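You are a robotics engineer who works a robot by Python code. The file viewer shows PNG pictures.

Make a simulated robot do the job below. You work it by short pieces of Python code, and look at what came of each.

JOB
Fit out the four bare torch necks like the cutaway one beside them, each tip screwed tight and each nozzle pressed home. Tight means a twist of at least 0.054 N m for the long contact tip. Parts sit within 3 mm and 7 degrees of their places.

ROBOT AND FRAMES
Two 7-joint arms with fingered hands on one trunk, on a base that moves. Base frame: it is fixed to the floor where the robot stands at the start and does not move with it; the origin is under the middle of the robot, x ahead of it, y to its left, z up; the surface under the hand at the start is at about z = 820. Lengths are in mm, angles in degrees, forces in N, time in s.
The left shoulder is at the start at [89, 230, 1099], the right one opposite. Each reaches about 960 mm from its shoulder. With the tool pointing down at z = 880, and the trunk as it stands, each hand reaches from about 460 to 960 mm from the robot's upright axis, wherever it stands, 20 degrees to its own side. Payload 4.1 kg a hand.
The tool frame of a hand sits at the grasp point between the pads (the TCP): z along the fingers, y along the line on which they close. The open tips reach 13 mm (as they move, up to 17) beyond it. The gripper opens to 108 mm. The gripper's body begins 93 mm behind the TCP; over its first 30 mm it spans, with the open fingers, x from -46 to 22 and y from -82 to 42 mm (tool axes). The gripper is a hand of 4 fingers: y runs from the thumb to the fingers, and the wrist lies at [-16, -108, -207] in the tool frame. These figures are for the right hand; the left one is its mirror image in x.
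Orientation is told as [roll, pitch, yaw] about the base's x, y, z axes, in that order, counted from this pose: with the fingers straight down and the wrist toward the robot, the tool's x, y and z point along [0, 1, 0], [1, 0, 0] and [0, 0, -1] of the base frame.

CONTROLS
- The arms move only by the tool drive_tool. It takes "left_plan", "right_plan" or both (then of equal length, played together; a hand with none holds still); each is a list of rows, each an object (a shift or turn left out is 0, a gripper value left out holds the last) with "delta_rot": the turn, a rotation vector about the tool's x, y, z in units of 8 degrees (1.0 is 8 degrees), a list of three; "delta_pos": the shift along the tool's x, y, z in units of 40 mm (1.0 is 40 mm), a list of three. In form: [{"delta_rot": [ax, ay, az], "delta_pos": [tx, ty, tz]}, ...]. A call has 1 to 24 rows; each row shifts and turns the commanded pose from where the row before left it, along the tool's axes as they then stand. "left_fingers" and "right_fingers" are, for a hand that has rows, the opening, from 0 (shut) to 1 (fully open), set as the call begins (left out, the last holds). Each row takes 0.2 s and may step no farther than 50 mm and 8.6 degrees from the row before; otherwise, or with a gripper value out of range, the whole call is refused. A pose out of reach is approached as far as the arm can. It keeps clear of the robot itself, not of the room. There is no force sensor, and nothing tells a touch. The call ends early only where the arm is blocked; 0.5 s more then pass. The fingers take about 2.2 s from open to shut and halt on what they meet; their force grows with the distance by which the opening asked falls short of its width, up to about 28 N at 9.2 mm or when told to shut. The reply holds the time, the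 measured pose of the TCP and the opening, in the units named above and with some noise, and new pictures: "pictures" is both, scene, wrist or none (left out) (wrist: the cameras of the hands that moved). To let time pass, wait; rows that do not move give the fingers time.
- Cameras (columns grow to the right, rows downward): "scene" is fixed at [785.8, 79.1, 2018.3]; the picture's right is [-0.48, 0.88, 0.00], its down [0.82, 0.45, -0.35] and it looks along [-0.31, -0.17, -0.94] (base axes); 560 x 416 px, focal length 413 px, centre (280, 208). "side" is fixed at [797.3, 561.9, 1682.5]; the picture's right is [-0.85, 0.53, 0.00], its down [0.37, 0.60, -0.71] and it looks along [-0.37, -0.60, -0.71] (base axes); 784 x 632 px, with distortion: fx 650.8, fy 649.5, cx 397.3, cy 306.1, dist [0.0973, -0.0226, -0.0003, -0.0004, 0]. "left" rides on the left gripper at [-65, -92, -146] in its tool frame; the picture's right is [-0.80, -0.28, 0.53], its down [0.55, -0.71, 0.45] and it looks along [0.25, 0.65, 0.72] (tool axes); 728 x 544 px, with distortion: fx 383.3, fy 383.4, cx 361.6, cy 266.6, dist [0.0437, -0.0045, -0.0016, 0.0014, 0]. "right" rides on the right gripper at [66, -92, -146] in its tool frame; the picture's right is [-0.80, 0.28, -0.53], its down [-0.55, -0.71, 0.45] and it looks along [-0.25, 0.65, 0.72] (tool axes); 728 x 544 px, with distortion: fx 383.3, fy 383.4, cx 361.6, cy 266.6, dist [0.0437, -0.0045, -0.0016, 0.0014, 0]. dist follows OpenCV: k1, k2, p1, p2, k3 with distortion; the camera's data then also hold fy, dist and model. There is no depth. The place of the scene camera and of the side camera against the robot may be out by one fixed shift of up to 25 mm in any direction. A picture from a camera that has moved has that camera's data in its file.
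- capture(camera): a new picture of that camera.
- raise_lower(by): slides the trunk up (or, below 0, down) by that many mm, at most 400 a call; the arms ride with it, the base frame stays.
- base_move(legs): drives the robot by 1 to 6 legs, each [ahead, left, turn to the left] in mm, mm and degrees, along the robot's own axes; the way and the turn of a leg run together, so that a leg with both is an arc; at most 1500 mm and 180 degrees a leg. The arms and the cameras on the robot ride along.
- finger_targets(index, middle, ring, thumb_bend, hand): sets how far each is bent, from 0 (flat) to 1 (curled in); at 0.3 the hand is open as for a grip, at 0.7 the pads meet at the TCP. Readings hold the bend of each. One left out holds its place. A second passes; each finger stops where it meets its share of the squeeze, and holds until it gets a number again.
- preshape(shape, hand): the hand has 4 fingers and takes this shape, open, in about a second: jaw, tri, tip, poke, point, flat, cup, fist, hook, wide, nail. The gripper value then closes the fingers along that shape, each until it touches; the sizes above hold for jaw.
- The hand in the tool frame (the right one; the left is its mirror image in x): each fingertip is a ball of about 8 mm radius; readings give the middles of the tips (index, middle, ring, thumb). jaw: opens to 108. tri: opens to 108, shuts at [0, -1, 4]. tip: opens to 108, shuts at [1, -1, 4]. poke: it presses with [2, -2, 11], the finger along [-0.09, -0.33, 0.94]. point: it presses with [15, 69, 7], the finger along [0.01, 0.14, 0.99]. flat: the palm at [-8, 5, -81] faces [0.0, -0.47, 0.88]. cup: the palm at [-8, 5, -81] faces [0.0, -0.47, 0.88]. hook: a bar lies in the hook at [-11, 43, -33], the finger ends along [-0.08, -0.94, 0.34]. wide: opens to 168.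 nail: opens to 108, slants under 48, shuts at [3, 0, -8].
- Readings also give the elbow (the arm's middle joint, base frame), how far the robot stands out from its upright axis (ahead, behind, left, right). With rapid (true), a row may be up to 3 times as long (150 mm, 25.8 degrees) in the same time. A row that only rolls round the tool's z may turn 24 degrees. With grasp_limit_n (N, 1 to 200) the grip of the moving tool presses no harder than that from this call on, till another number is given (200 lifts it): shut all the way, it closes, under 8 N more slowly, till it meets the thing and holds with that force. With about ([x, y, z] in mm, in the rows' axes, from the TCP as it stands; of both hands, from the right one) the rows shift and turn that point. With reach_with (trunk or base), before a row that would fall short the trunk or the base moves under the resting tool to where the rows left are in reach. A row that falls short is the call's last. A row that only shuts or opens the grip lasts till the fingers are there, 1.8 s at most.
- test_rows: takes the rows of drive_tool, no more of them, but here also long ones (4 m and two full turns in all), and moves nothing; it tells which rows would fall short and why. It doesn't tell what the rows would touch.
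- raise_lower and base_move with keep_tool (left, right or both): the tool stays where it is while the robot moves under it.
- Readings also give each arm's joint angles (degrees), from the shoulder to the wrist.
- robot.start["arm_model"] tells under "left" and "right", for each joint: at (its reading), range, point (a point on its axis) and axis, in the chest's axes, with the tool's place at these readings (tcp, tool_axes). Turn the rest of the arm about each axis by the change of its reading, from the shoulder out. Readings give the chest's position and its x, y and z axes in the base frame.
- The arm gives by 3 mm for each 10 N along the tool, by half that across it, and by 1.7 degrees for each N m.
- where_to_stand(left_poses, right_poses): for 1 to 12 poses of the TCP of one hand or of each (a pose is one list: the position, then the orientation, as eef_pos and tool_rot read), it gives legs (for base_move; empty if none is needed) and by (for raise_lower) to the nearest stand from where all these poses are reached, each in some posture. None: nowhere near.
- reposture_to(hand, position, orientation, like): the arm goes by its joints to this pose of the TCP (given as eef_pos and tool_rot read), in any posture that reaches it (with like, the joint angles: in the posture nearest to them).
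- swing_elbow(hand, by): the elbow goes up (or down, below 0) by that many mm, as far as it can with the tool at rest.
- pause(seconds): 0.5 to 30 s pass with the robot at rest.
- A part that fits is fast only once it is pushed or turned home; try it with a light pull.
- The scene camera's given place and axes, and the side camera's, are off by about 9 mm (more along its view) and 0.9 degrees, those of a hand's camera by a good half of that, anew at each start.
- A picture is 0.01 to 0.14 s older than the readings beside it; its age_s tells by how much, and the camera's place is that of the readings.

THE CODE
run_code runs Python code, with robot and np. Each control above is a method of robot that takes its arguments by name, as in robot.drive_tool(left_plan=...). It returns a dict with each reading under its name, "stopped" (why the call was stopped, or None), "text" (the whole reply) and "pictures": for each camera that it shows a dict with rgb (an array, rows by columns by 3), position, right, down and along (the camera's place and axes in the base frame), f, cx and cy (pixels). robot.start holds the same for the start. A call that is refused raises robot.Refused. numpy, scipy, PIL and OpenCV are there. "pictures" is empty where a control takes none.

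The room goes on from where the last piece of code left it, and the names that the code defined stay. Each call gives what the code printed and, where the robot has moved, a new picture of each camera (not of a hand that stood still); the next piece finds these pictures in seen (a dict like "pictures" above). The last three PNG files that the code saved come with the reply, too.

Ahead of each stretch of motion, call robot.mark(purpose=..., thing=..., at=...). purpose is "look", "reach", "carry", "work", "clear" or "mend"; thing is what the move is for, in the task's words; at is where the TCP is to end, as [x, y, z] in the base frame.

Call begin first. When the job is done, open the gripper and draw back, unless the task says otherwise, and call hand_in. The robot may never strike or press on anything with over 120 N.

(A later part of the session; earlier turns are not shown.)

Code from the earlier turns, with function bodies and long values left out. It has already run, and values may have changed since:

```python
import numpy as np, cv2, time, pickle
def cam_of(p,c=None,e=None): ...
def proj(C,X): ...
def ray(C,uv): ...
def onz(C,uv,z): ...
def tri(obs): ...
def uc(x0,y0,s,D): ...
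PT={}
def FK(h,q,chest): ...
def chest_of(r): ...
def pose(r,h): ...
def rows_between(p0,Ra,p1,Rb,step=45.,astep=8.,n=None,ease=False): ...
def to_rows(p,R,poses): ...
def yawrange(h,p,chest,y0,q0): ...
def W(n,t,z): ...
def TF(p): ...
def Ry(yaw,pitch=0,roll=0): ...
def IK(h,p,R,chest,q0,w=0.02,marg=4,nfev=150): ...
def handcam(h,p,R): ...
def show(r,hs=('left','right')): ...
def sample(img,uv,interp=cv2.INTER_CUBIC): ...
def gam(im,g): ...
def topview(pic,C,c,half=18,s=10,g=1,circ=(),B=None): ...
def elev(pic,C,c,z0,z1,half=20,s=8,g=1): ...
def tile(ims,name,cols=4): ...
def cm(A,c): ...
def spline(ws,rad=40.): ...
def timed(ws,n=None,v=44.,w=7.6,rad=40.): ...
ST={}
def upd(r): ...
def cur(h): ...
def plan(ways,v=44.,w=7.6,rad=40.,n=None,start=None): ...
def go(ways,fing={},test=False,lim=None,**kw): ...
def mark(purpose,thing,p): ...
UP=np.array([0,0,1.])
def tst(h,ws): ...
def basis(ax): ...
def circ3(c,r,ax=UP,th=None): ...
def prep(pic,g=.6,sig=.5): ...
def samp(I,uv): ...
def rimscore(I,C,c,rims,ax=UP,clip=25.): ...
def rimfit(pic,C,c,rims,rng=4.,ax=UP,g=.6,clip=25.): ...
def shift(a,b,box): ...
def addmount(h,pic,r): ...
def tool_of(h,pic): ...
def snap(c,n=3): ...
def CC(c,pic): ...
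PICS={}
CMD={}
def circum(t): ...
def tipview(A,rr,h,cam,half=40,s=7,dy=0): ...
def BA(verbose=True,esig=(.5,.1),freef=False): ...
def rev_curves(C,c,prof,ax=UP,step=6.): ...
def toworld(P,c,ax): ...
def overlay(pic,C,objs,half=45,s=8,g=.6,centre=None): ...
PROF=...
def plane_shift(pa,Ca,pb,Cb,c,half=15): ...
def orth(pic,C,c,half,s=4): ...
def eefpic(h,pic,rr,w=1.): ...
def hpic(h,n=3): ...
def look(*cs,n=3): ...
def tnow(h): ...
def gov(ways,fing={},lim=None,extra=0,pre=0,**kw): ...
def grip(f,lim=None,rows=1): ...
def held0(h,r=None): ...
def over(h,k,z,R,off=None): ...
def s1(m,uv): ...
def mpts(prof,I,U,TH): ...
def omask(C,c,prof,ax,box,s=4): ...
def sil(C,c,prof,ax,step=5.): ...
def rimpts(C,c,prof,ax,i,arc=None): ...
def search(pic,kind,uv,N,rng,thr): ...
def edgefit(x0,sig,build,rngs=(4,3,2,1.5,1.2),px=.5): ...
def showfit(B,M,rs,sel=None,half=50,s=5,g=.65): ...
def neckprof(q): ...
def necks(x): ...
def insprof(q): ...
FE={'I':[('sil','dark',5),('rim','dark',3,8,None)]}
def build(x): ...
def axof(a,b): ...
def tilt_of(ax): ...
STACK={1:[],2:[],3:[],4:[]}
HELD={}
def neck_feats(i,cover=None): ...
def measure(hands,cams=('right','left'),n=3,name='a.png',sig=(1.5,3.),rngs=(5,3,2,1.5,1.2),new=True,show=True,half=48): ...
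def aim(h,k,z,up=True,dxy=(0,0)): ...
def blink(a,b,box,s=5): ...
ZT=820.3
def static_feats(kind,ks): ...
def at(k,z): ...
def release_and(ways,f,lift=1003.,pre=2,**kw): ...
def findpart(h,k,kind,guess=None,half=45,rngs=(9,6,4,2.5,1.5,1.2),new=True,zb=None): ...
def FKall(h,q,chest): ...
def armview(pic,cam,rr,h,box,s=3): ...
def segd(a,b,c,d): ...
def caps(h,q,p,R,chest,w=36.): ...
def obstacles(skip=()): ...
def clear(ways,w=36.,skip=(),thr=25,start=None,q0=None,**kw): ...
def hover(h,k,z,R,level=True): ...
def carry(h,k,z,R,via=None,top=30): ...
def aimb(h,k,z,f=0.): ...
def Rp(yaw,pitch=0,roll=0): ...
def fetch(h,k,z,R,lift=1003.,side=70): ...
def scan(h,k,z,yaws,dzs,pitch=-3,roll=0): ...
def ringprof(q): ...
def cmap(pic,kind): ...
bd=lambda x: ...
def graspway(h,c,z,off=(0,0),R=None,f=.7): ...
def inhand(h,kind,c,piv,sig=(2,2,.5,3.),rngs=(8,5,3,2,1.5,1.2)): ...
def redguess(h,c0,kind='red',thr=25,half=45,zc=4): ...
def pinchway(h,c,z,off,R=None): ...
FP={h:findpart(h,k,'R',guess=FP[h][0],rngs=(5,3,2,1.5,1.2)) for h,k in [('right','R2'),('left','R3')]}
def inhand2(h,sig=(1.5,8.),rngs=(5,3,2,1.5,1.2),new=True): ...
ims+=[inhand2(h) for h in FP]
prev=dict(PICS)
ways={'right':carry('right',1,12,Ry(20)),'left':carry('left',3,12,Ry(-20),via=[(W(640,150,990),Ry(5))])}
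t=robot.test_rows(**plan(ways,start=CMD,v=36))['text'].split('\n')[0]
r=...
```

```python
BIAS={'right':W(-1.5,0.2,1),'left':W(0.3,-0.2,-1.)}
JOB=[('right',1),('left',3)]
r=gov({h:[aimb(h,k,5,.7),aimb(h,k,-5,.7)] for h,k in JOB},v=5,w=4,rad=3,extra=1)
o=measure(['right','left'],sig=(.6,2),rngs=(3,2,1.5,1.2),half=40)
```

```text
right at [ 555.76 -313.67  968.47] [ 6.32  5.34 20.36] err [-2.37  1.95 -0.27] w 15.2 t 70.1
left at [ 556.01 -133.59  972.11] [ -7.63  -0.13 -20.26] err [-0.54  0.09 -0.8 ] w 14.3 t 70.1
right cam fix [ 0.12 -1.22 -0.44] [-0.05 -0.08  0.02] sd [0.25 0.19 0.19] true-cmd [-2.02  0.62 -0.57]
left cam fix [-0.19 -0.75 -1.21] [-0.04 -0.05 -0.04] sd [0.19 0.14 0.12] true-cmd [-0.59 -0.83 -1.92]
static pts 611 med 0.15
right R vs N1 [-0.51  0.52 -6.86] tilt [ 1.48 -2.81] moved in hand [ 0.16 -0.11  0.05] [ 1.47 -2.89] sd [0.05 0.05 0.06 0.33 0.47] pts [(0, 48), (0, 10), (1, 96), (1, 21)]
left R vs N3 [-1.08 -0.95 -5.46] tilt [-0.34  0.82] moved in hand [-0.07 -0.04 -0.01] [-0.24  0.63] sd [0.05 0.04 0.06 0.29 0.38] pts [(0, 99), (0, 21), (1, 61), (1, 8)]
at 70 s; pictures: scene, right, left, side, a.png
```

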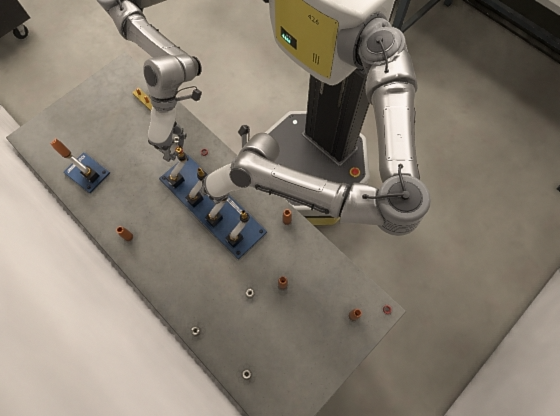

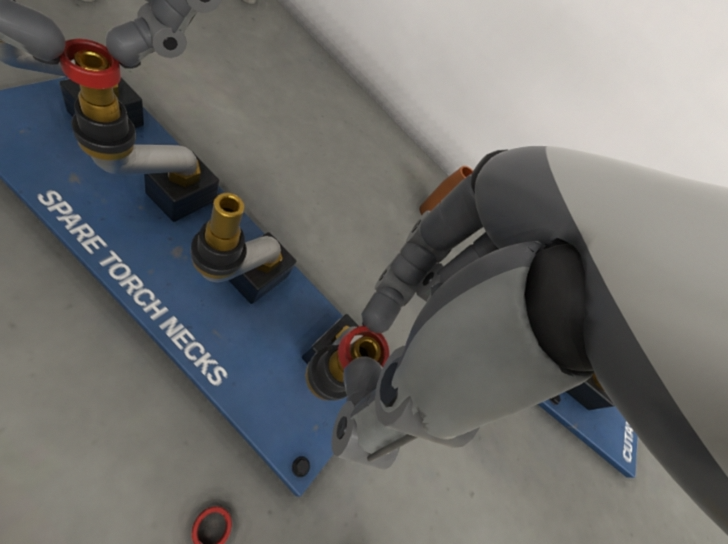

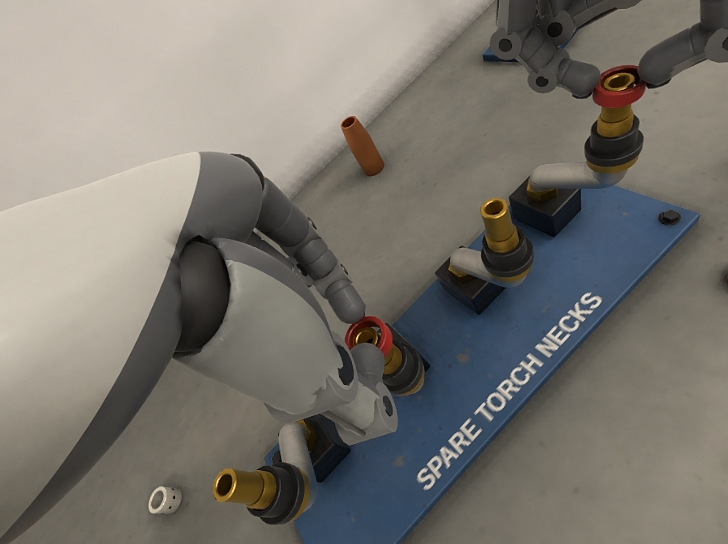

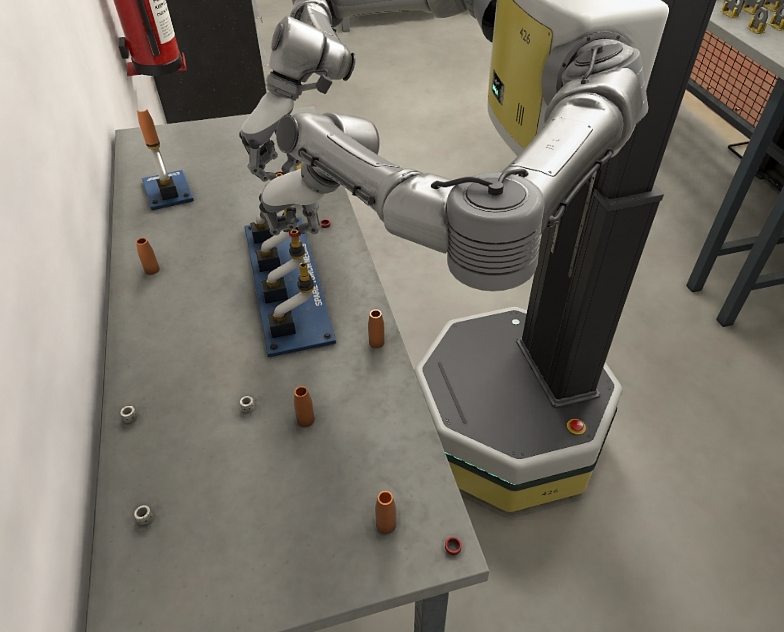

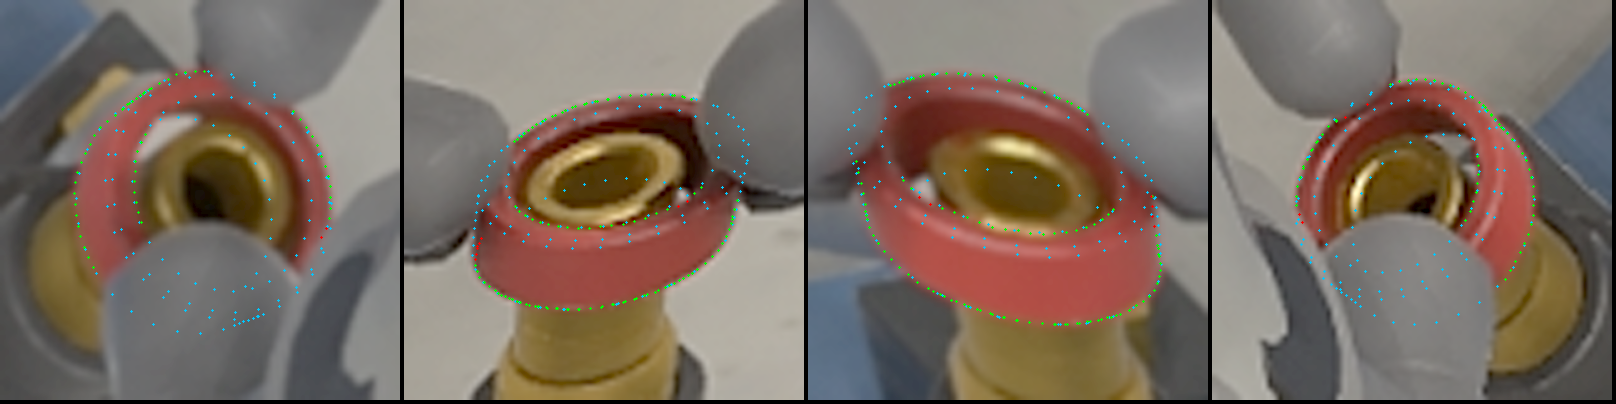

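```python
r=gov({h:[aimb(h,k,-8,0),aimb(h,k,-27.2,0)] for h,k in JOB},v=4,w=3,rad=1,extra=1)
o=measure(['right','left'],sig=(1.,3),rngs=(4,2,1.5,1.2),half=40); show(r)
```

```text
right at [ 556.18 -315.95  949.28] [ 6.11  8.43 20.36] err [-2.68  0.06  0.99] w 14.5 t 72.4
left at [ 557.32 -133.55  949.24] [ -6.69  -0.78 -20.3 ] err [-0.2  -0.77 -1.95] w 14.7 t 72.4
right cam fix [ 0.03  0.   -0.36] [-0.01 -0.09  0.02] sd [0.19 0.16 0.15] true-cmd [-2.37  0.06  0.76]
left cam fix [ 0.55 -0.18 -0.76] [-0.15  0.    0.05] sd [0.16 0.12 0.12] true-cmd [ 0.33 -1.24 -2.74]
static pts 629 med 0.16
right R vs N1 [ -0.25  -0.22 -25.94] tilt [-0.06  1.19] moved in hand [ 0.26  0.17 -0.01] [-0.31  1.2 ] sd [0.05 0.06 0.09 0.55 0.52] pts [(0, 43), (0, 10), (1, 72), (1, 16)]
left R vs N3 [  0.09  -0.37 -27.98] tilt [0.54 1.63] moved in hand [-0.26 -0.77 -0.01] [0.34 1.71] sd [0.06 0.05 0.11 0.58 0.51] pts [(0, 68), (0, 21), (1, 42), (1, 8)]
t 72.4 stopped None
left [ 557.76 -133.7   949.1 ] [ -6.7   -0.8  -20.34] w 14.7 nail q [  73.   63.  -73.  117. -121.   56. -119.] 
   tips [[-3.1, 15.0, -7.4], [9.2, -4.1, -58.5], [27.2, -5.9, -65.7], [-1.3, -14.9, -9.1]] bend [0.72, 0.97, 0.99, 0.3]
right [ 555.9  -316.52  949.5 ] [ 6.1   8.4  20.36] w 14.5 nail q [ 61.  51. -65. 129.  52. -78.  72.] 
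   tips [[2.5, 15.4, -7.0], [-9.0, -2.4, -61.1], [-27.7, -5.3, -68.5], [1.7, -15.7, -9.5]] bend [0.71, 1.0, 1.0, 0.3]
at 72 s; pictures: scene, right, left, side, a.png
```

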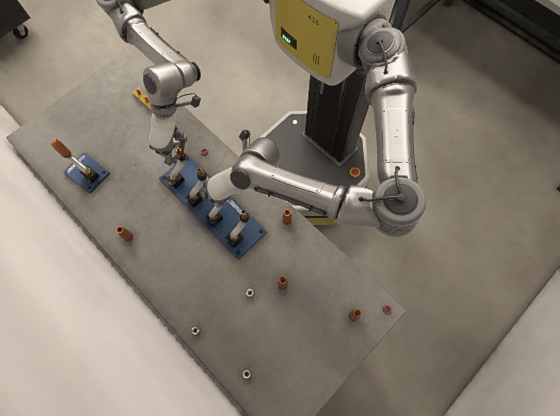

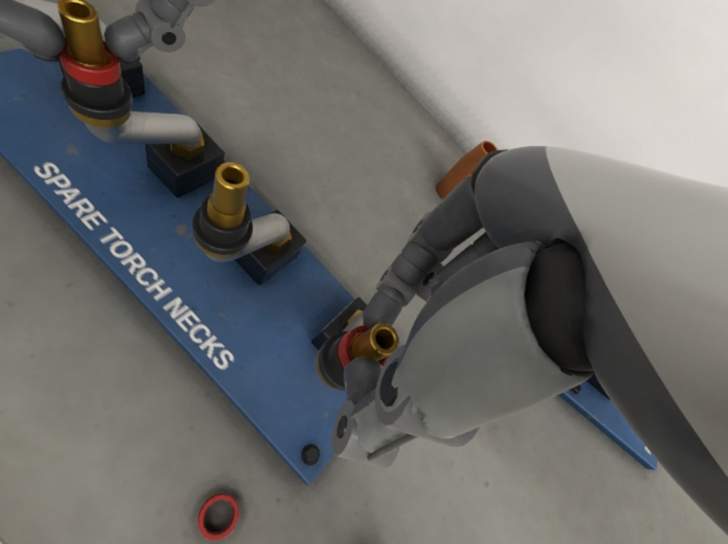

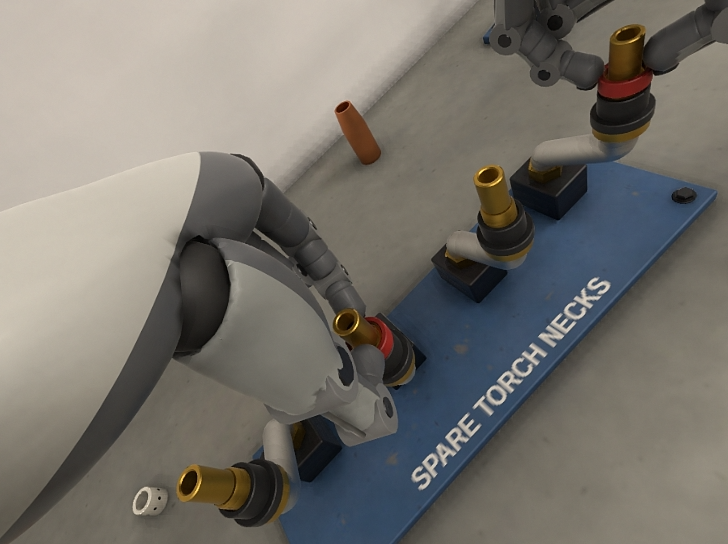

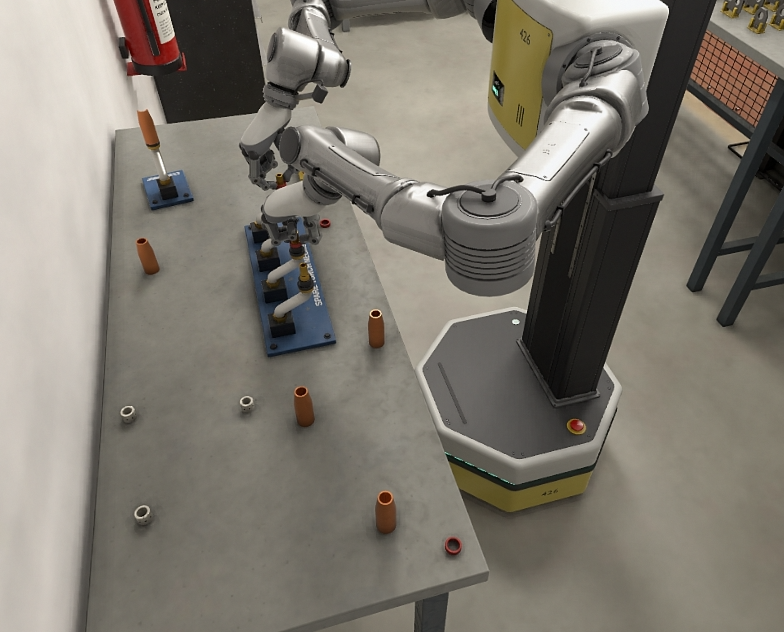

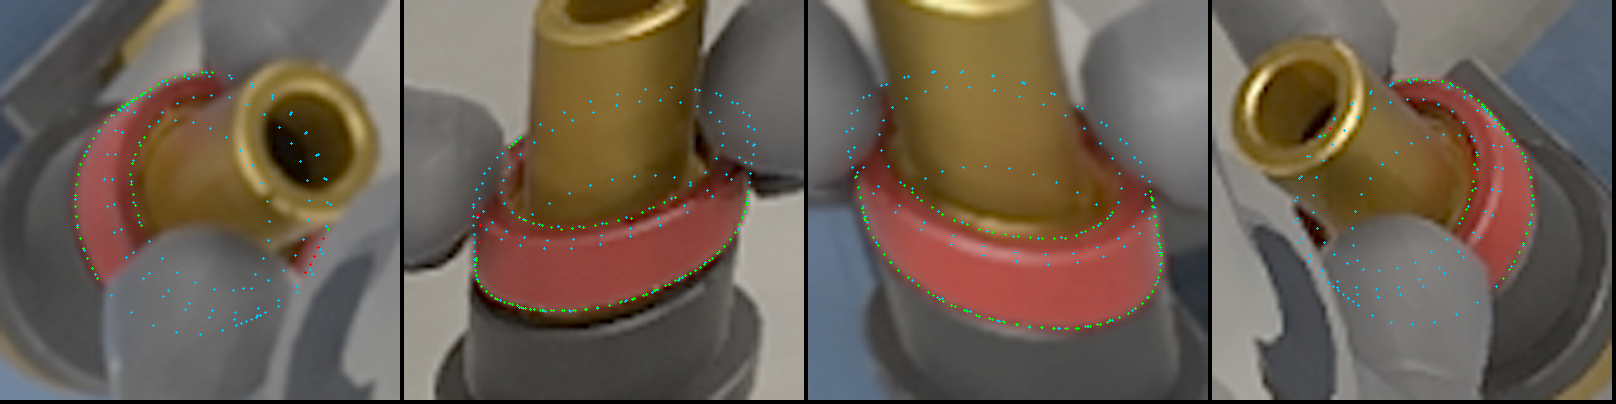

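```python
r=gov({'right':[(CMD['right'][0]-UP*1.6,CMD['right'][1])]})
mark('clear','red rings',CMD['right'][0]+UP*50)
grip({'left':.3,'right':.3})
for k in (1,3): STACK[k].append(('R',-UP*27.9,UP))
ways={'right':fetch('right','R1',852,Ry(35),lift=985,side=60),'left':fetch('left','R4',852,Ry(50),lift=985,side=60)}
ways['left'].insert(2,(at('R4',975)+W(10,-90,0),Ry(38)))
qe=clear(ways,v=42,rad=22,skip=('N3',))
print(robot.test_rows(**plan(ways,start=CMD,v=42,rad=22))['text'].split('\n')[0])
st={h:ways[h][-1] for h in ways}
clear({h:[(ways[h][-1][0]-UP*30,ways[h][-1][1])] for h in ways},start=st,q0=qe)
```

```text
right at [ 555.95 -316.45  948.17] [ 6.09  8.52 20.33] err [-2.91 -0.44  1.47] w 15.0 t 73.1
left w 32.2 tips [[-0.5, 23.6, -8.8], [8.9, -3.9, -51.5], [27.5, -8.1, -59.6], [0.1, -23.3, -9.1]] circum (array([-25.11,  -0.17]), np.float64(34.21403522721921)) err [-0.19 -0.75 -1.85] t 74.7 None
right w 33.1 tips [[1.4, 24.2, -8.2], [-9.4, -4.2, -51.2], [-27.0, -8.3, -59.9], [0.5, -23.5, -9.1]] circum (array([22.44, -0.06]), np.float64(32.1108629047874)) err [-2.59 -0.79  1.31] t 74.7 None
19 rows; end q {'right': [38.0, 51.0, -68.0, 138.0, 23.0, -73.0, 57.0], 'left': [53.0, 105.0, -88.0, 102.0, -128.0, 41.0, -90.0]} near: {('left', 'mid2', 'N4'): (21, 4), ('left', 'idx2', 'N4'): (18, 4), ('right', 'thumb2', 'N1'): (5, 0), ('right', 'idx2', 'N1'): (10, 0), ('right', 'mid2', 'N1'): (3, 11), ('right', 'mid2', 'S1'): (10, 16), ('right', 'idx1', 'N1'): (17, 11), ('right', 'mid1', 'N1'): (2, 11), ('right', 'mid1', 'S1'): (8, 16), ('right', 'palm', 'N1'): (20, 16)}
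every row is in reach
1 rows; end q {'right': [36.0, 50.0, -69.0, 135.0, 19.0, -70.0, 56.0], 'left': [51.0, 101.0, -88.0, 100.0, -133.0, 40.0, -86.0]} near: {('left', 'ring1', 'table'): (24, 0), ('right', 'palm', 'N1'): (20, 0), ('right', 'palm', 'S1'): (20, 0), ('right', 'mid1', 'S1'): (24, 0), ('right', 'ring1', 'table'): (24, 0)}
at 75 s; pictures: scene, right, left, side
```

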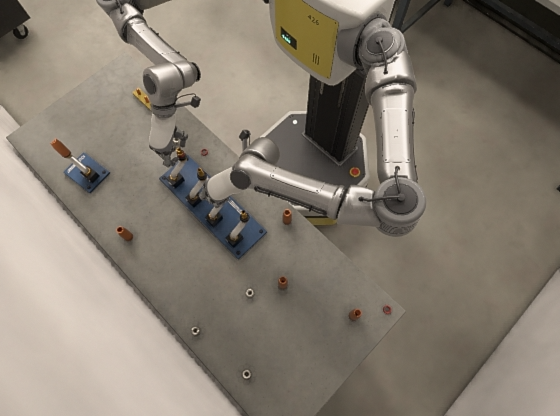

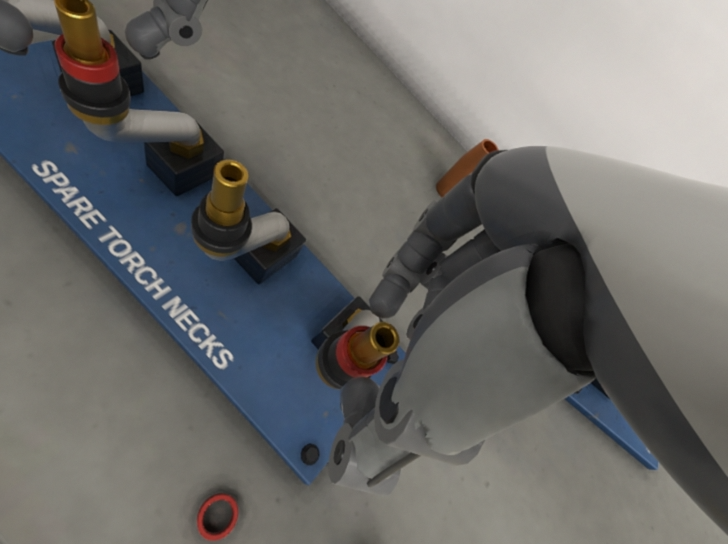

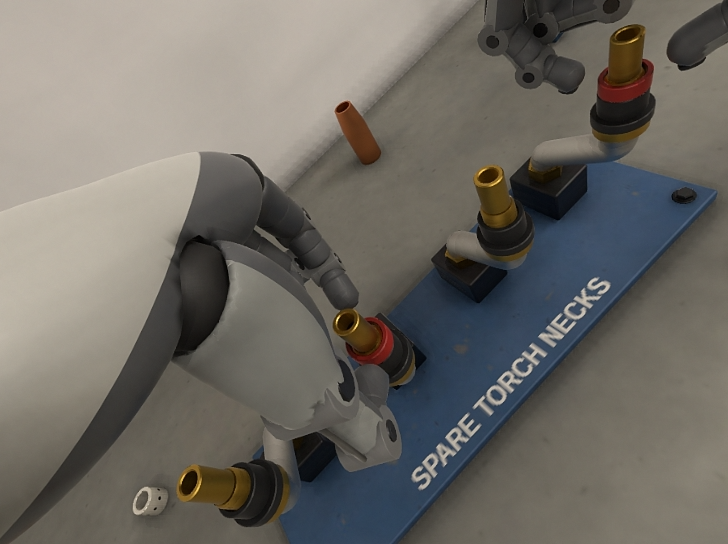

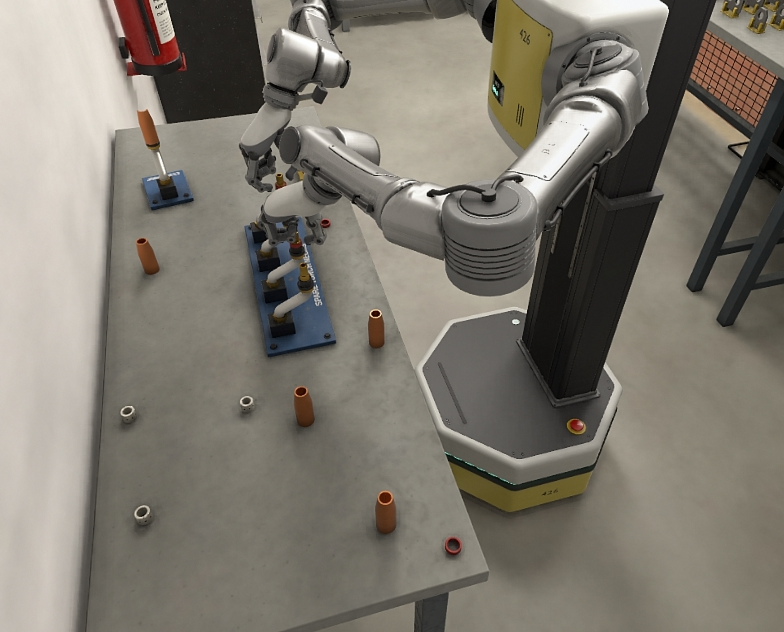

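```python
p,R_=CMD['right']
ways['right']=[(np.r_[p[:2],1003],R_),(W(470,-335,1010),Ry(30)),(W(447,-343,960),Ry(35)),(W(452,-342,880),Ry(35)),(at('R1',848),Ry(35))]
pl_,Rl=CMD['left']; ways['left'][0]=(np.r_[pl_[:2],1010],Rl); ways['left'][1]=(ways['left'][1][0]+UP*10,ways['left'][1][1])
qe=clear(ways,v=42,rad=22,skip=('N3',))
t=robot.test_rows(**plan(ways,start=CMD,v=42,rad=22))['text'].split('\n')[0]; print(t)
```

```text
19 rows; end q {'right': [10.0, 8.0, -28.0, 134.0, 12.0, -100.0, 5.0], 'left': [53.0, 105.0, -88.0, 102.0, -128.0, 41.0, -90.0]} near: {('right', 'thumb2', 'N1'): (5, 0), ('right', 'idx2', 'N1'): (10, 0), ('right', 'mid2', 'N1'): (11, 0), ('right', 'IK', ''): (np.float64(-4.852240333368099), 13), ('right', 'elbow', 'table'): (-53, 18), ('right', 'upper', 'table'): (-44, 17), ('right', 'e5', 'table'): (-41, 17), ('right', 'mid1', 'N1'): (18, 18), ('right', 'mid1', 'S1'): (14, 18), ('right', 'mid2', 'S1'): (18, 18), ('right', 'palm', 'N1'): (20, 18)}
right hand would fall short: row 9 (row 9: joint 3, 4 at its end (1 is at the shoulder); short by 6.0 mm and 1.0 degrees; another posture of the arm reaches the last pose; with reach_with the robot looks for a place from which the rows are in reach)
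at 75 s; pictures: scene, side
```

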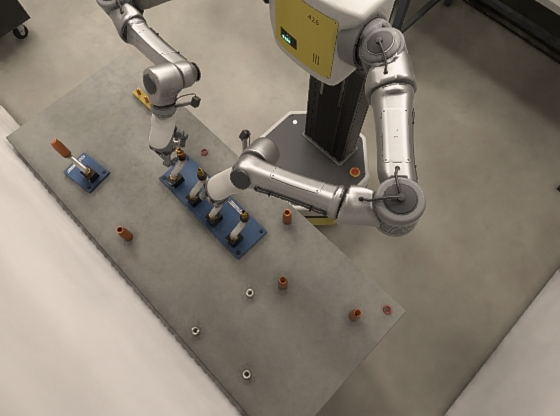

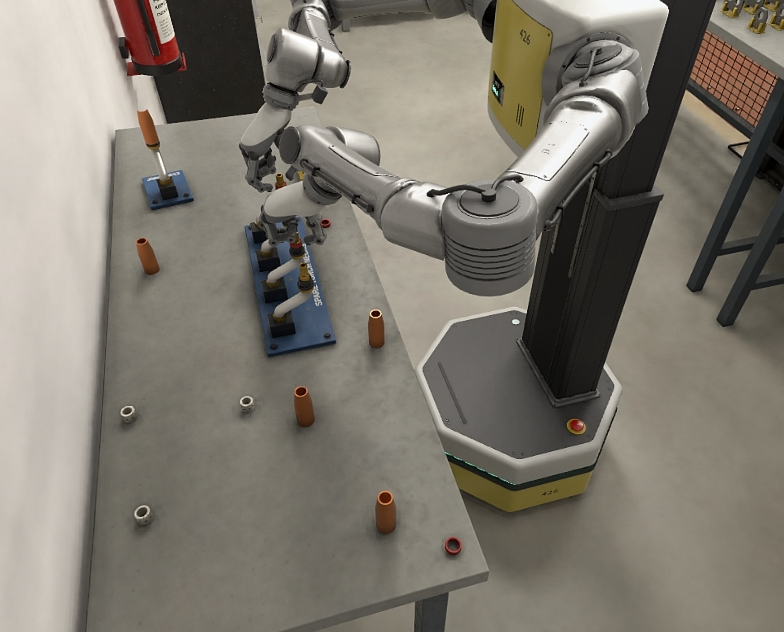

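```python
_caps=caps
def caps(h,q,p,R,chest,w=36.):
    c=_caps(h,q,p,R,chest,w)
    if ST['r'][h+'_shape'] in('nail','tip'):
        m=np.array([-1 if h=='left' else 1,1,1.]); T=lambda v:p+R@(np.array(v,float)*m); y=w/2+8
        c['mid1']=(T([-10,32,-85]),T([-10,22,-35]),11); c['mid2']=(T([-10,22,-35]),T([-10,-8,-38]),9)
        if ST['r'][h+'_shape']=='nail':
            c['idx1']=(T([13,32,-82]),T([6,y*.6+40,-36]),11); c['idx2']=(T([6,y*.6+40,-36]),T([2,y+14,-13]),9); c['idx32']=(T([2,y+14,-13]),T([1,y,-8]),8)
            c['thumb1']=(T([-2,-62,-98]),T([-2,-y-32,-55]),17); c['thumb2']=(T([-2,-y-32,-55]),T([-1,-y-24,-22]),11); c['thumb32']=(T([-1,-y-24,-22]),T([0,-y,-9]),9)
    return c
for yaw in (45,55):
    ways['right']=[(np.r_[p[:2],1003],R_),(W(525,-400,1000),Ry(yaw-10)),(W(495,-405,900),Ry(yaw)),(W(480,-365,862),Ry(yaw)),(at('R1',848),Ry(yaw))]
    qe=clear(ways,v=42,rad=22,skip=('N3',))
    t=robot.test_rows(**plan(ways,start=CMD,v=42,rad=22))['text'].split('\n')[0]; print(t)
    st={h:ways[h][-1] for h in ways}
    clear({h:[(ways[h][-1][0]-UP*27,ways[h][-1][1])] for h in ways},start=st,q0=qe,thr=22)
```

```text
19 rows; end q {'right': [41.0, 54.0, -70.0, 137.0, 28.0, -64.0, 49.0], 'left': [53.0, 105.0, -88.0, 102.0, -128.0, 41.0, -90.0]} near: {('right', 'mid1', 'N1'): (21, 0), ('right', 'mid2', 'N1'): (18, 0), ('right', 'idx32', 'N1'): (11, 0), ('right', 'thumb32', 'N1'): (5, 0), ('right', 'idx1', 'N1'): (21, 14), ('right', 'idx1', 'S1'): (20, 15), ('right', 'idx2', 'N1'): (23, 14), ('right', 'idx2', 'S1'): (22, 15), ('right', 'palm', 'N1'): (19, 18), ('right', 'ring1', 'N1'): (19, 18), ('right', 'ring1', 'S1'): (20, 18)}
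every row is in reach
1 rows; end q {'right': [39.0, 53.0, -71.0, 134.0, 25.0, -62.0, 48.0], 'left': [51.0, 102.0, -89.0, 100.0, -132.0, 40.0, -86.0]} near: {('right', 'palm', 'N1'): (19, 0), ('right', 'palm', 'S1'): (18, 0), ('right', 'ring1', 'S1'): (20, 0)}
19 rows; end q {'right': [42.0, 55.0, -68.0, 135.0, 36.0, -58.0, 36.0], 'left': [53.0, 105.0, -88.0, 102.0, -128.0, 41.0, -90.0]} near: {('right', 'mid1', 'N1'): (22, 0), ('right', 'mid2', 'N1'): (19, 0), ('right', 'idx32', 'N1'): (11, 0), ('right', 'thumb32', 'N1'): (6, 0), ('right', 'palm', 'N1'): (18, 18), ('right', 'ring1', 'N1'): (15, 18), ('right', 'ring1', 'S1'): (16, 18)}
every row is in reach
1 rows; end q {'right': [39.0, 54.0, -69.0, 133.0, 34.0, -56.0, 35.0], 'left': [51.0, 102.0, -89.0, 100.0, -132.0, 40.0, -86.0]} near: {('right', 'palm', 'N1'): (18, 0), ('right', 'palm', 'S1'): (18, 0), ('right', 'ring1', 'N1'): (20, 0), ('right', 'ring1', 'S1'): (16, 0)}
at 75 s; pictures: scene, side
```

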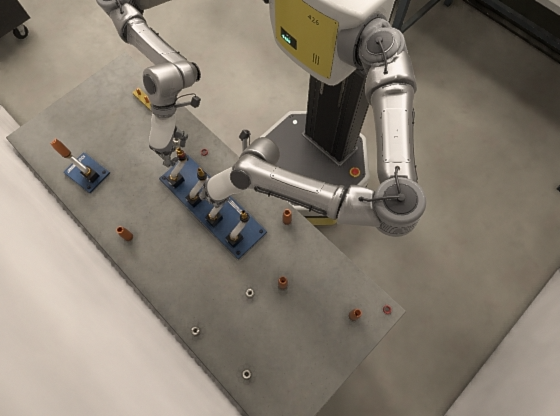

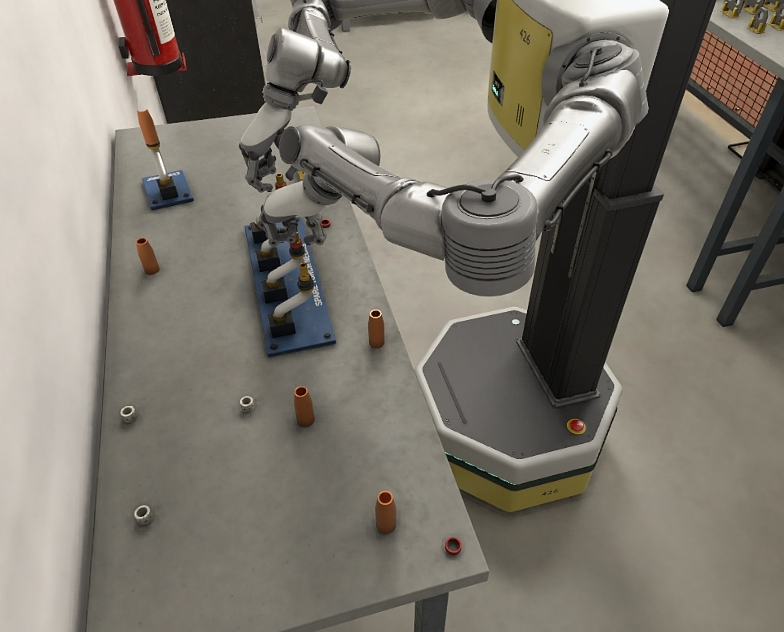

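```python
yaw=45
ways['right']=[(np.r_[p[:2],1003],R_),(W(525,-400,1000),Ry(yaw-10)),(W(495,-405,900),Ry(yaw)),(W(480,-365,862),Ry(yaw)),(at('R1',848),Ry(yaw))]
mark('reach','red rings',at('R1',821.5))
r=gov(ways,v=42,rad=22,extra=2)
look('left','right')
FP={h:findpart(h,k,'R',guess=redguess(h,at(k,ZT)),new=False,rngs=(4,2.5,1.5,1.2)) for h,k in [('right','R1'),('left','R4')]}
print([TF(FP[h][0]-at(k,ZT)) for h,k in [('right','R1'),('left','R4')]]); show(r)
tile([v[1] for v in FP.values()],'a.png')
```

```text
right at [ 474.45 -332.94  846.75] [ 0.01  0.21 44.97] err [-2.42  1.27 -1.25] w 32.9 t 79.1
left at [445.83 406.9  852.02] [-0.49 -0.28 49.66] err [1.07 1.5  0.02] w 32.3 t 79.1
right R1 [ 476.55 -334.93  820.3 ] vs map [-0.11 -0.4   0.  ] in tool [-2.89  0.18 26.45] pts 107 med 0.12
left R4 [444.01 406.59 820.3 ] vs map [-0.11  0.14  0.  ] in tool [ 1.46 -1.57 31.7 ] pts 102 med 0.09
[array([-0.32, -0.72,  0.  ]), array([-0.75,  1.19,  0.  ])]
t 79.1 stopped None
left [445.53 406.23 851.9 ] [-0.5  -0.3  49.66] w 32.3 nail q [  47.  104.  -82.  101. -129.   40.  -90.] 
   tips [[-0.5, 23.6, -8.8], [8.9, -3.9, -51.5], [27.5, -8.1, -59.6], [0.1, -23.3, -9.1]] bend [0.66, 0.93, 0.95, 0.29]
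right [ 474.95 -332.63  846.1 ] [ 0.    0.2  44.96] w 32.9 nail q [ 41.  54. -70. 137.  28. -64.  49.] 
   tips [[1.4, 24.2, -8.2], [-9.4, -4.2, -51.2], [-27.0, -8.3, -59.9], [0.5, -23.5, -9.1]] bend [0.66, 0.93, 0.95, 0.3]
at 79 s; pictures: scene, right, left, side, a.png
```

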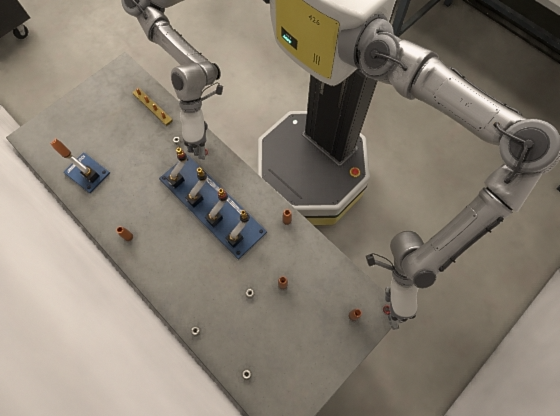

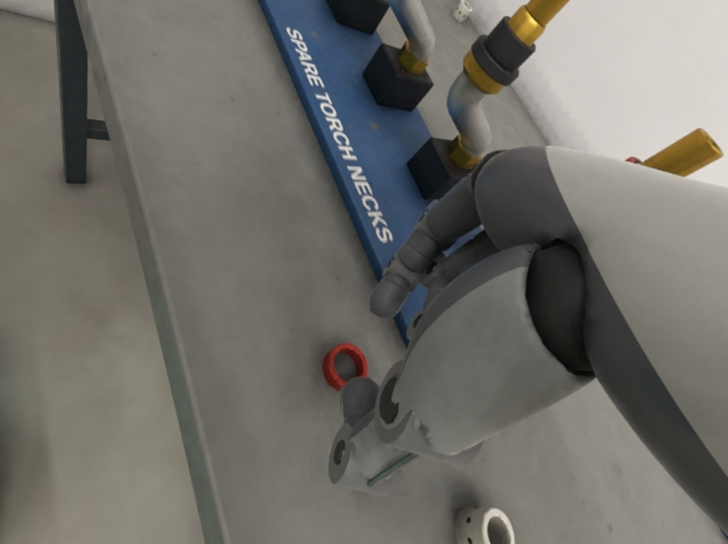

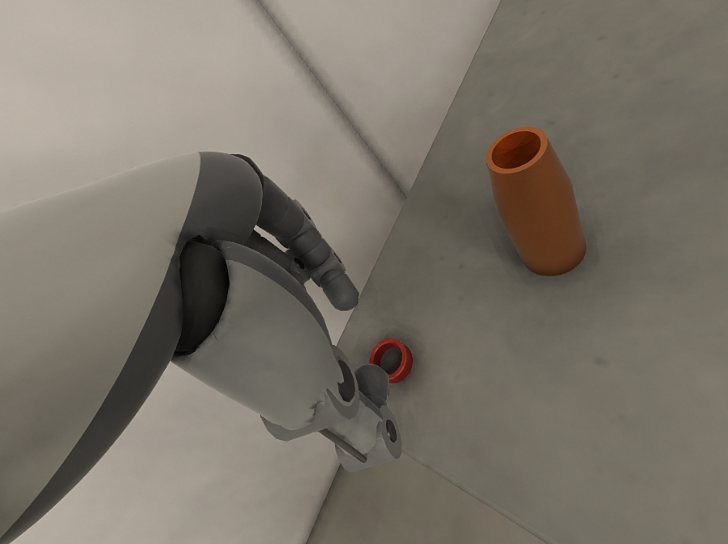

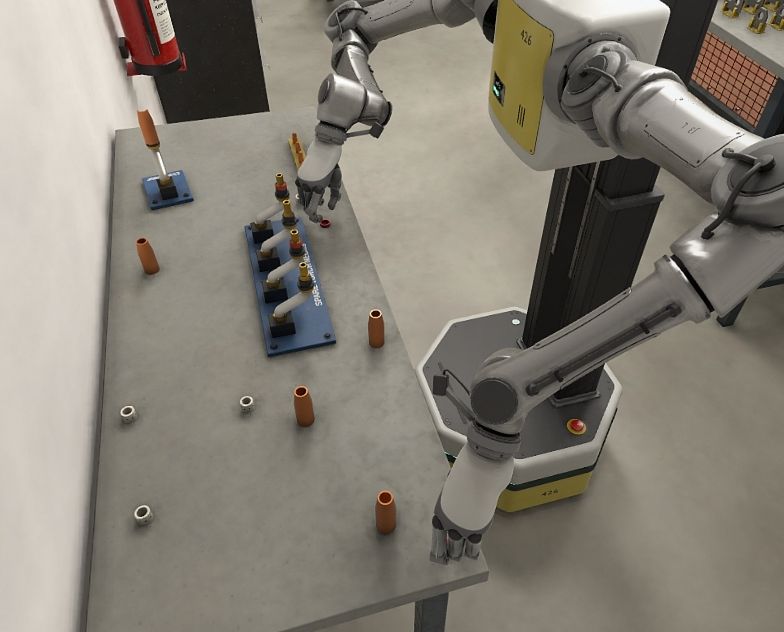

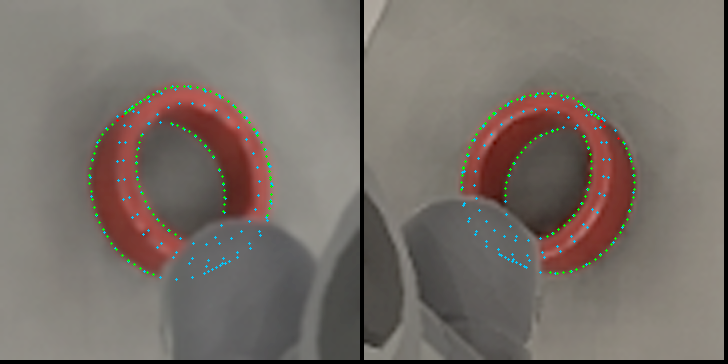

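```python
EF={'right':W(-2.3,0.8,-.2),'left':W(1.4,1.0,0.)}
OFFN={'right':np.array([1.,-.6]),'left':np.array([-1.,-.6])}
ways={h:pinchway(h,FP[h][0],821.2,OFFN[h]) for h in FP}
r=gov({h:[(w[0]+UP*12,w[1]),w] for h,w in ways.items()},v=12,rad=5,extra=1)
prev=dict(PICS)
FP={h:findpart(h,k,'R',guess=FP[h][0],rngs=(5,3,2,1.5,1.2)) for h,k in [('right','R1'),('left','R4')]}
show(r); tile(blink(prev['right'],PICS['right'],(330,280,440,440),3)+blink(prev['left'],PICS['left'],(295,270,405,430),3),'a.png',6)
```

```text
right at [ 478.41 -333.96  822.5 ] [ 0.03  0.22 44.97] err [-1.58  2.05  1.1 ] w 32.9 t 80.1
left at [446.59 407.37 820.91] [-0.49 -0.27 49.67] err [ 4.36  0.67 -0.29] w 32.3 t 80.1
right R1 [ 475.46 -334.4   820.3 ] vs map [-1.1   0.53  0.  ] in tool [ 1.77 -2.39  2.21] pts 132 med 0.12
left R4 [445.01 405.89 820.3 ] vs map [ 1.  -0.7  0. ] in tool [ 0.25 -2.15  0.6 ] pts 116 med 0.14
t 80.1 stopped None
left [446.14 407.35 820.8 ] [-0.5  -0.3  49.66] w 32.3 nail q [  51.  101.  -89.  100. -133.   39.  -85.] 
   tips [[-0.5, 23.6, -8.8], [8.9, -3.9, -51.5], [27.5, -8.1, -59.6], [0.1, -23.3, -9.1]] bend [0.66, 0.93, 0.95, 0.29]
right [ 478.77 -333.9   822.2 ] [ 0.    0.2  44.96] w 32.9 nail q [ 39.  53. -71. 134.  26. -62.  48.] 
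   tips [[1.4, 24.2, -8.2], [-9.4, -4.2, -51.2], [-27.0, -8.3, -59.9], [0.5, -23.5, -9.1]] bend [0.66, 0.93, 0.95, 0.3]
at 80 s; pictures: scene, right, left, side
```

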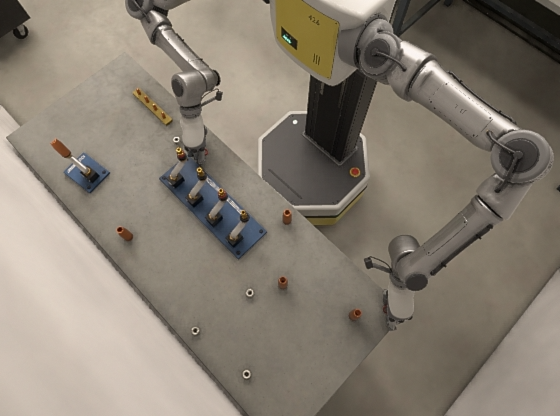

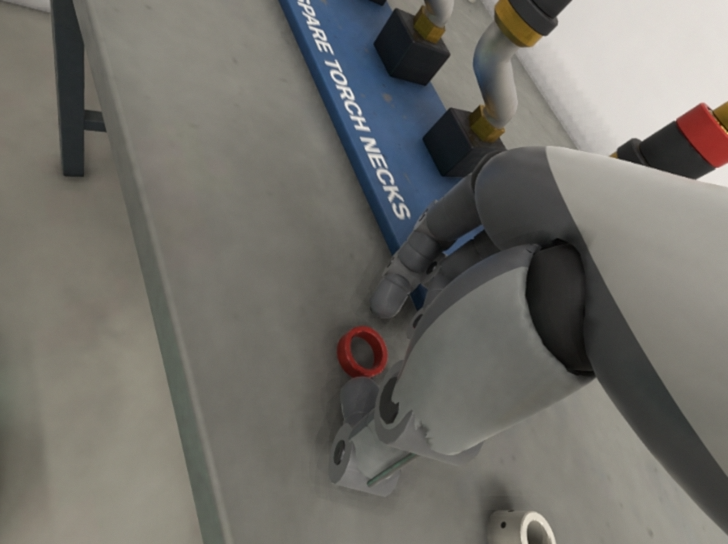

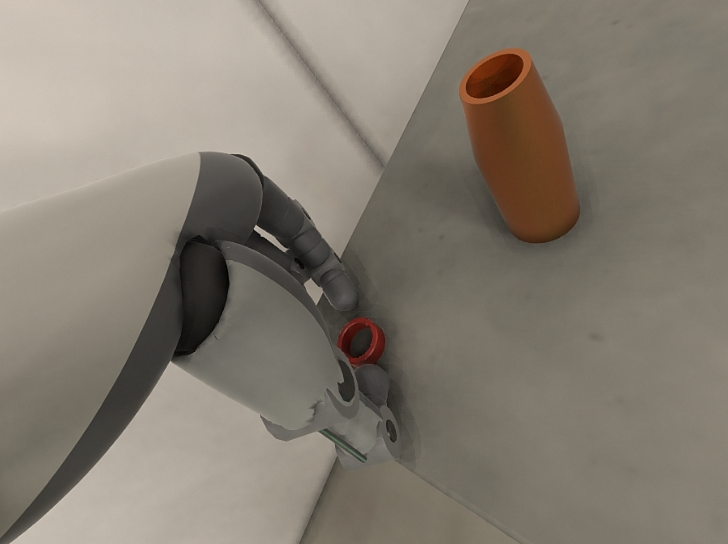

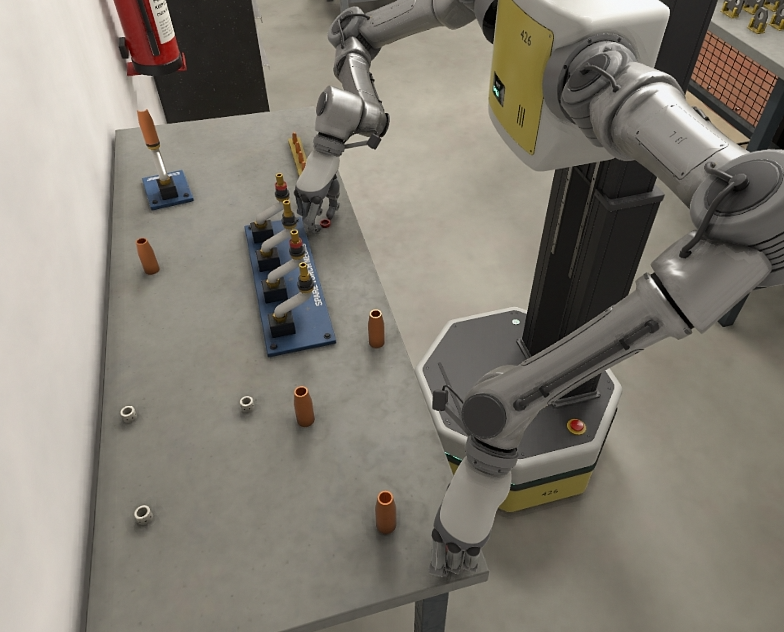

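```python
prev=dict(PICS)
r=gov({h:[(CMD[h][0]+CMD[h][1]@np.array(d),CMD[h][1])] for h,d in [('right',(.6,-1.3,1.8)),('left',(1.1,-1.2,1.2))]},extra=1); show(r)
FP={h:findpart(h,k,'R',guess=FP[h][0],rngs=(4,2,1.5,1.2)) for h,k in [('right','R1'),('left','R4')]}
tile(blink(prev['right'],PICS['right'],(330,270,440,430),3)+blink(prev['left'],PICS['left'],(295,260,405,420),3),'c.png',3)
```

```text
right at [ 476.76 -334.37  821.14] [ 0.03  0.12 44.96] err [-1.88  2.14  1.54] w 32.9 t 81.2
left at [444.22 407.96 821.08] [-0.6  -0.4  49.68] err [3.61 1.48 1.08] w 32.5 t 81.2
t 81.2 stopped None
left [444.47 407.38 821.2 ] [-0.6  -0.4  49.66] w 32.5 nail q [  51.  101.  -89.  100. -134.   38.  -85.] 
   tips [[-1.2, 23.1, -7.4], [8.9, -3.9, -51.5], [27.5, -8.1, -59.6], [1.3, -25.4, -8.7]] bend [0.66, 0.93, 0.95, 0.3]
right [ 476.9  -333.93  821.  ] [-0.    0.1  44.96] w 32.9 nail q [ 38.  53. -71. 134.  25. -62.  48.] 
   tips [[1.4, 24.2, -8.2], [-9.4, -4.2, -51.2], [-27.0, -8.3, -59.9], [0.5, -23.5, -9.1]] bend [0.66, 0.93, 0.95, 0.3]
right R1 [ 476.03 -333.96  820.3 ] vs map [0.57 0.44 0.  ] in tool [ 0.8  -0.23  0.84] pts 147 med 0.14
left R4 [443.45 406.65 820.3 ] vs map [-1.56  0.76  0.  ] in tool [-0.25 -1.51  0.77] pts 123 med 0.15
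at 81 s; pictures: scene, side, c.png
```

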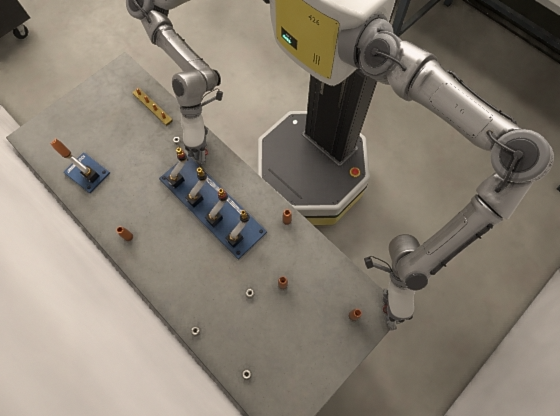

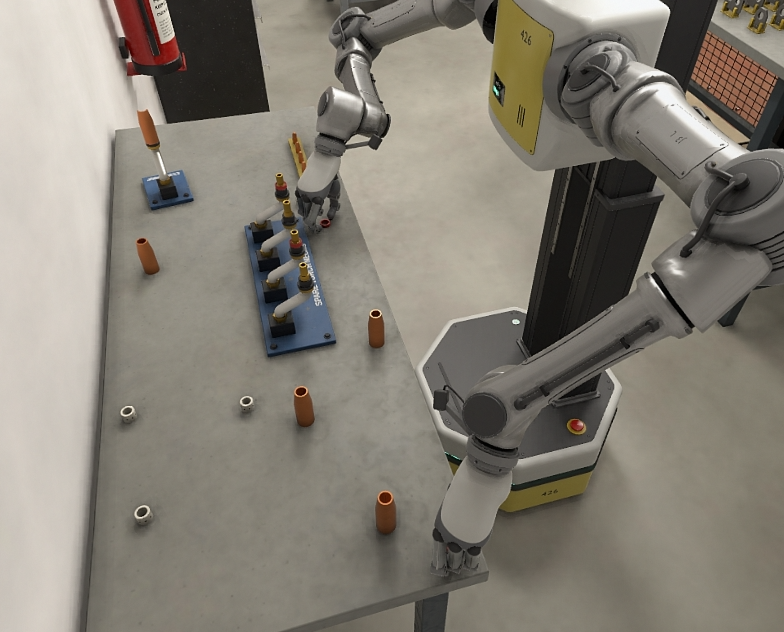

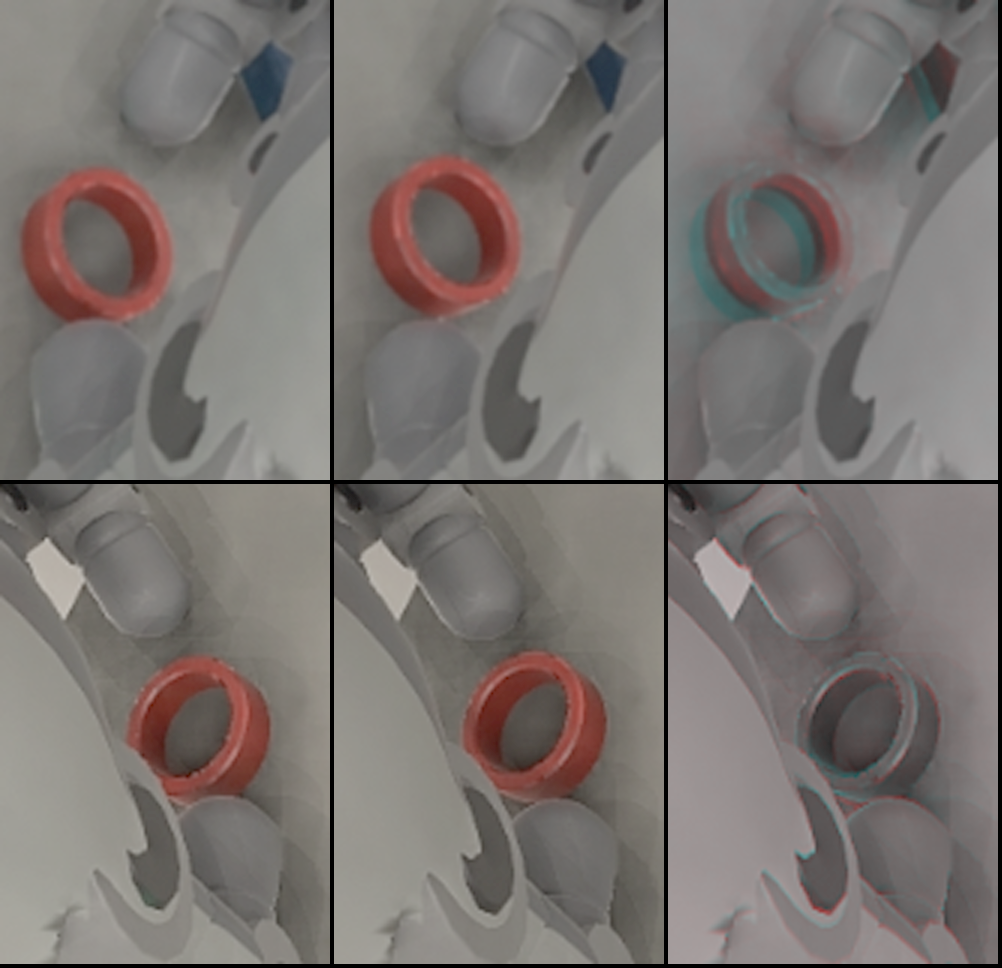

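```python
r=gov({h:[(CMD[h][0]-UP*d,CMD[h][1])] for h,d in [('right',.8),('left',0.01)]},fing={'left':0,'right':0},lim=5,extra=6); show(r)
ims=[inhand(h,'R',FP[h][0],6.) for h in FP]
mark('carry','red rings',PT['N2']-UP*24)
r=gov({h:[(CMD[h][0]+UP*12,CMD[h][1])] for h in FP},v=7); show(r)
ims+=[inhand2(h) for h in FP]; tile(ims,'a.png')
```

```text
right at [ 477.42 -335.75  820.3 ] [ 0.   -0.04 44.99] err [-1.22  0.76  1.5 ] w 19.2 t 83.6
left at [443.62 407.6  820.37] [-0.41 -0.31 49.66] err [3.   1.12 0.38] w 20.6 t 83.6
t 83.6 stopped None
left [443.51 407.09 820.3 ] [-0.3  -0.3  49.66] w 20.6 nail q [  51.  101.  -89.  100. -134.   38.  -84.] 
   tips [[-2.5, 17.0, -7.5], [9.4, -2.9, -61.7], [26.9, -5.5, -69.5], [-1.0, -17.1, -8.9]] bend [0.71, 1.0, 1.0, 0.3]
right [ 477.47 -335.85  820.5 ] [ 0.   -0.1  44.96] w 19.2 nail q [ 38.  53. -71. 134.  25. -62.  47.] 
   tips [[2.1, 17.6, -7.1], [-9.4, -3.0, -62.4], [-27.0, -6.5, -69.0], [0.8, -15.6, -9.2]] bend [0.71, 1.0, 1.0, 0.3]
right in hand [1.06 0.54 0.09] tilt [-0.09 -0.71] inliers 92
left in hand [-1.6   0.02 -0.  ] tilt [0.89 0.67] inliers 81
right at [ 475.33 -336.64  830.72] [ 0.04  0.28 44.96] err [-3.31 -0.13 -0.08] w 19.0 t 84.5
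left at [443.29 407.24 829.84] [-0.37 -0.29 49.6 ] err [ 2.67  0.76 -2.15] w 20.1 t 84.5
t 84.5 stopped None
left [442.9  407.02 830.3 ] [-0.3  -0.3  49.56] w 20.1 nail q [  51.  102.  -89.  101. -132.   39.  -86.] 
   tips [[-2.5, 17.0, -7.5], [9.4, -2.9, -61.7], [26.9, -5.5, -69.5], [-1.0, -17.1, -8.9]] bend [0.71, 1.0, 1.0, 0.3]
right [ 475.29 -336.59  830.8 ] [ 0.    0.3  44.96] w 19.0 nail q [ 39.  54. -70. 135.  26. -63.  48.] 
   tips [[2.1, 17.6, -7.1], [-9.4, -3.0, -62.4], [-27.0, -6.5, -69.0], [0.8, -15.6, -9.2]] bend [0.71, 1.0, 1.0, 0.3]
right in hand [0.91 0.72 1.02] axis in tool (deg) [ 1.   -0.74] inl 85
left in hand [-1.66 -0.09  0.32] axis in tool (deg) [-1.43  0.6 ] inl 89
at 84 s; pictures: scene, right, left, side, a.png
```

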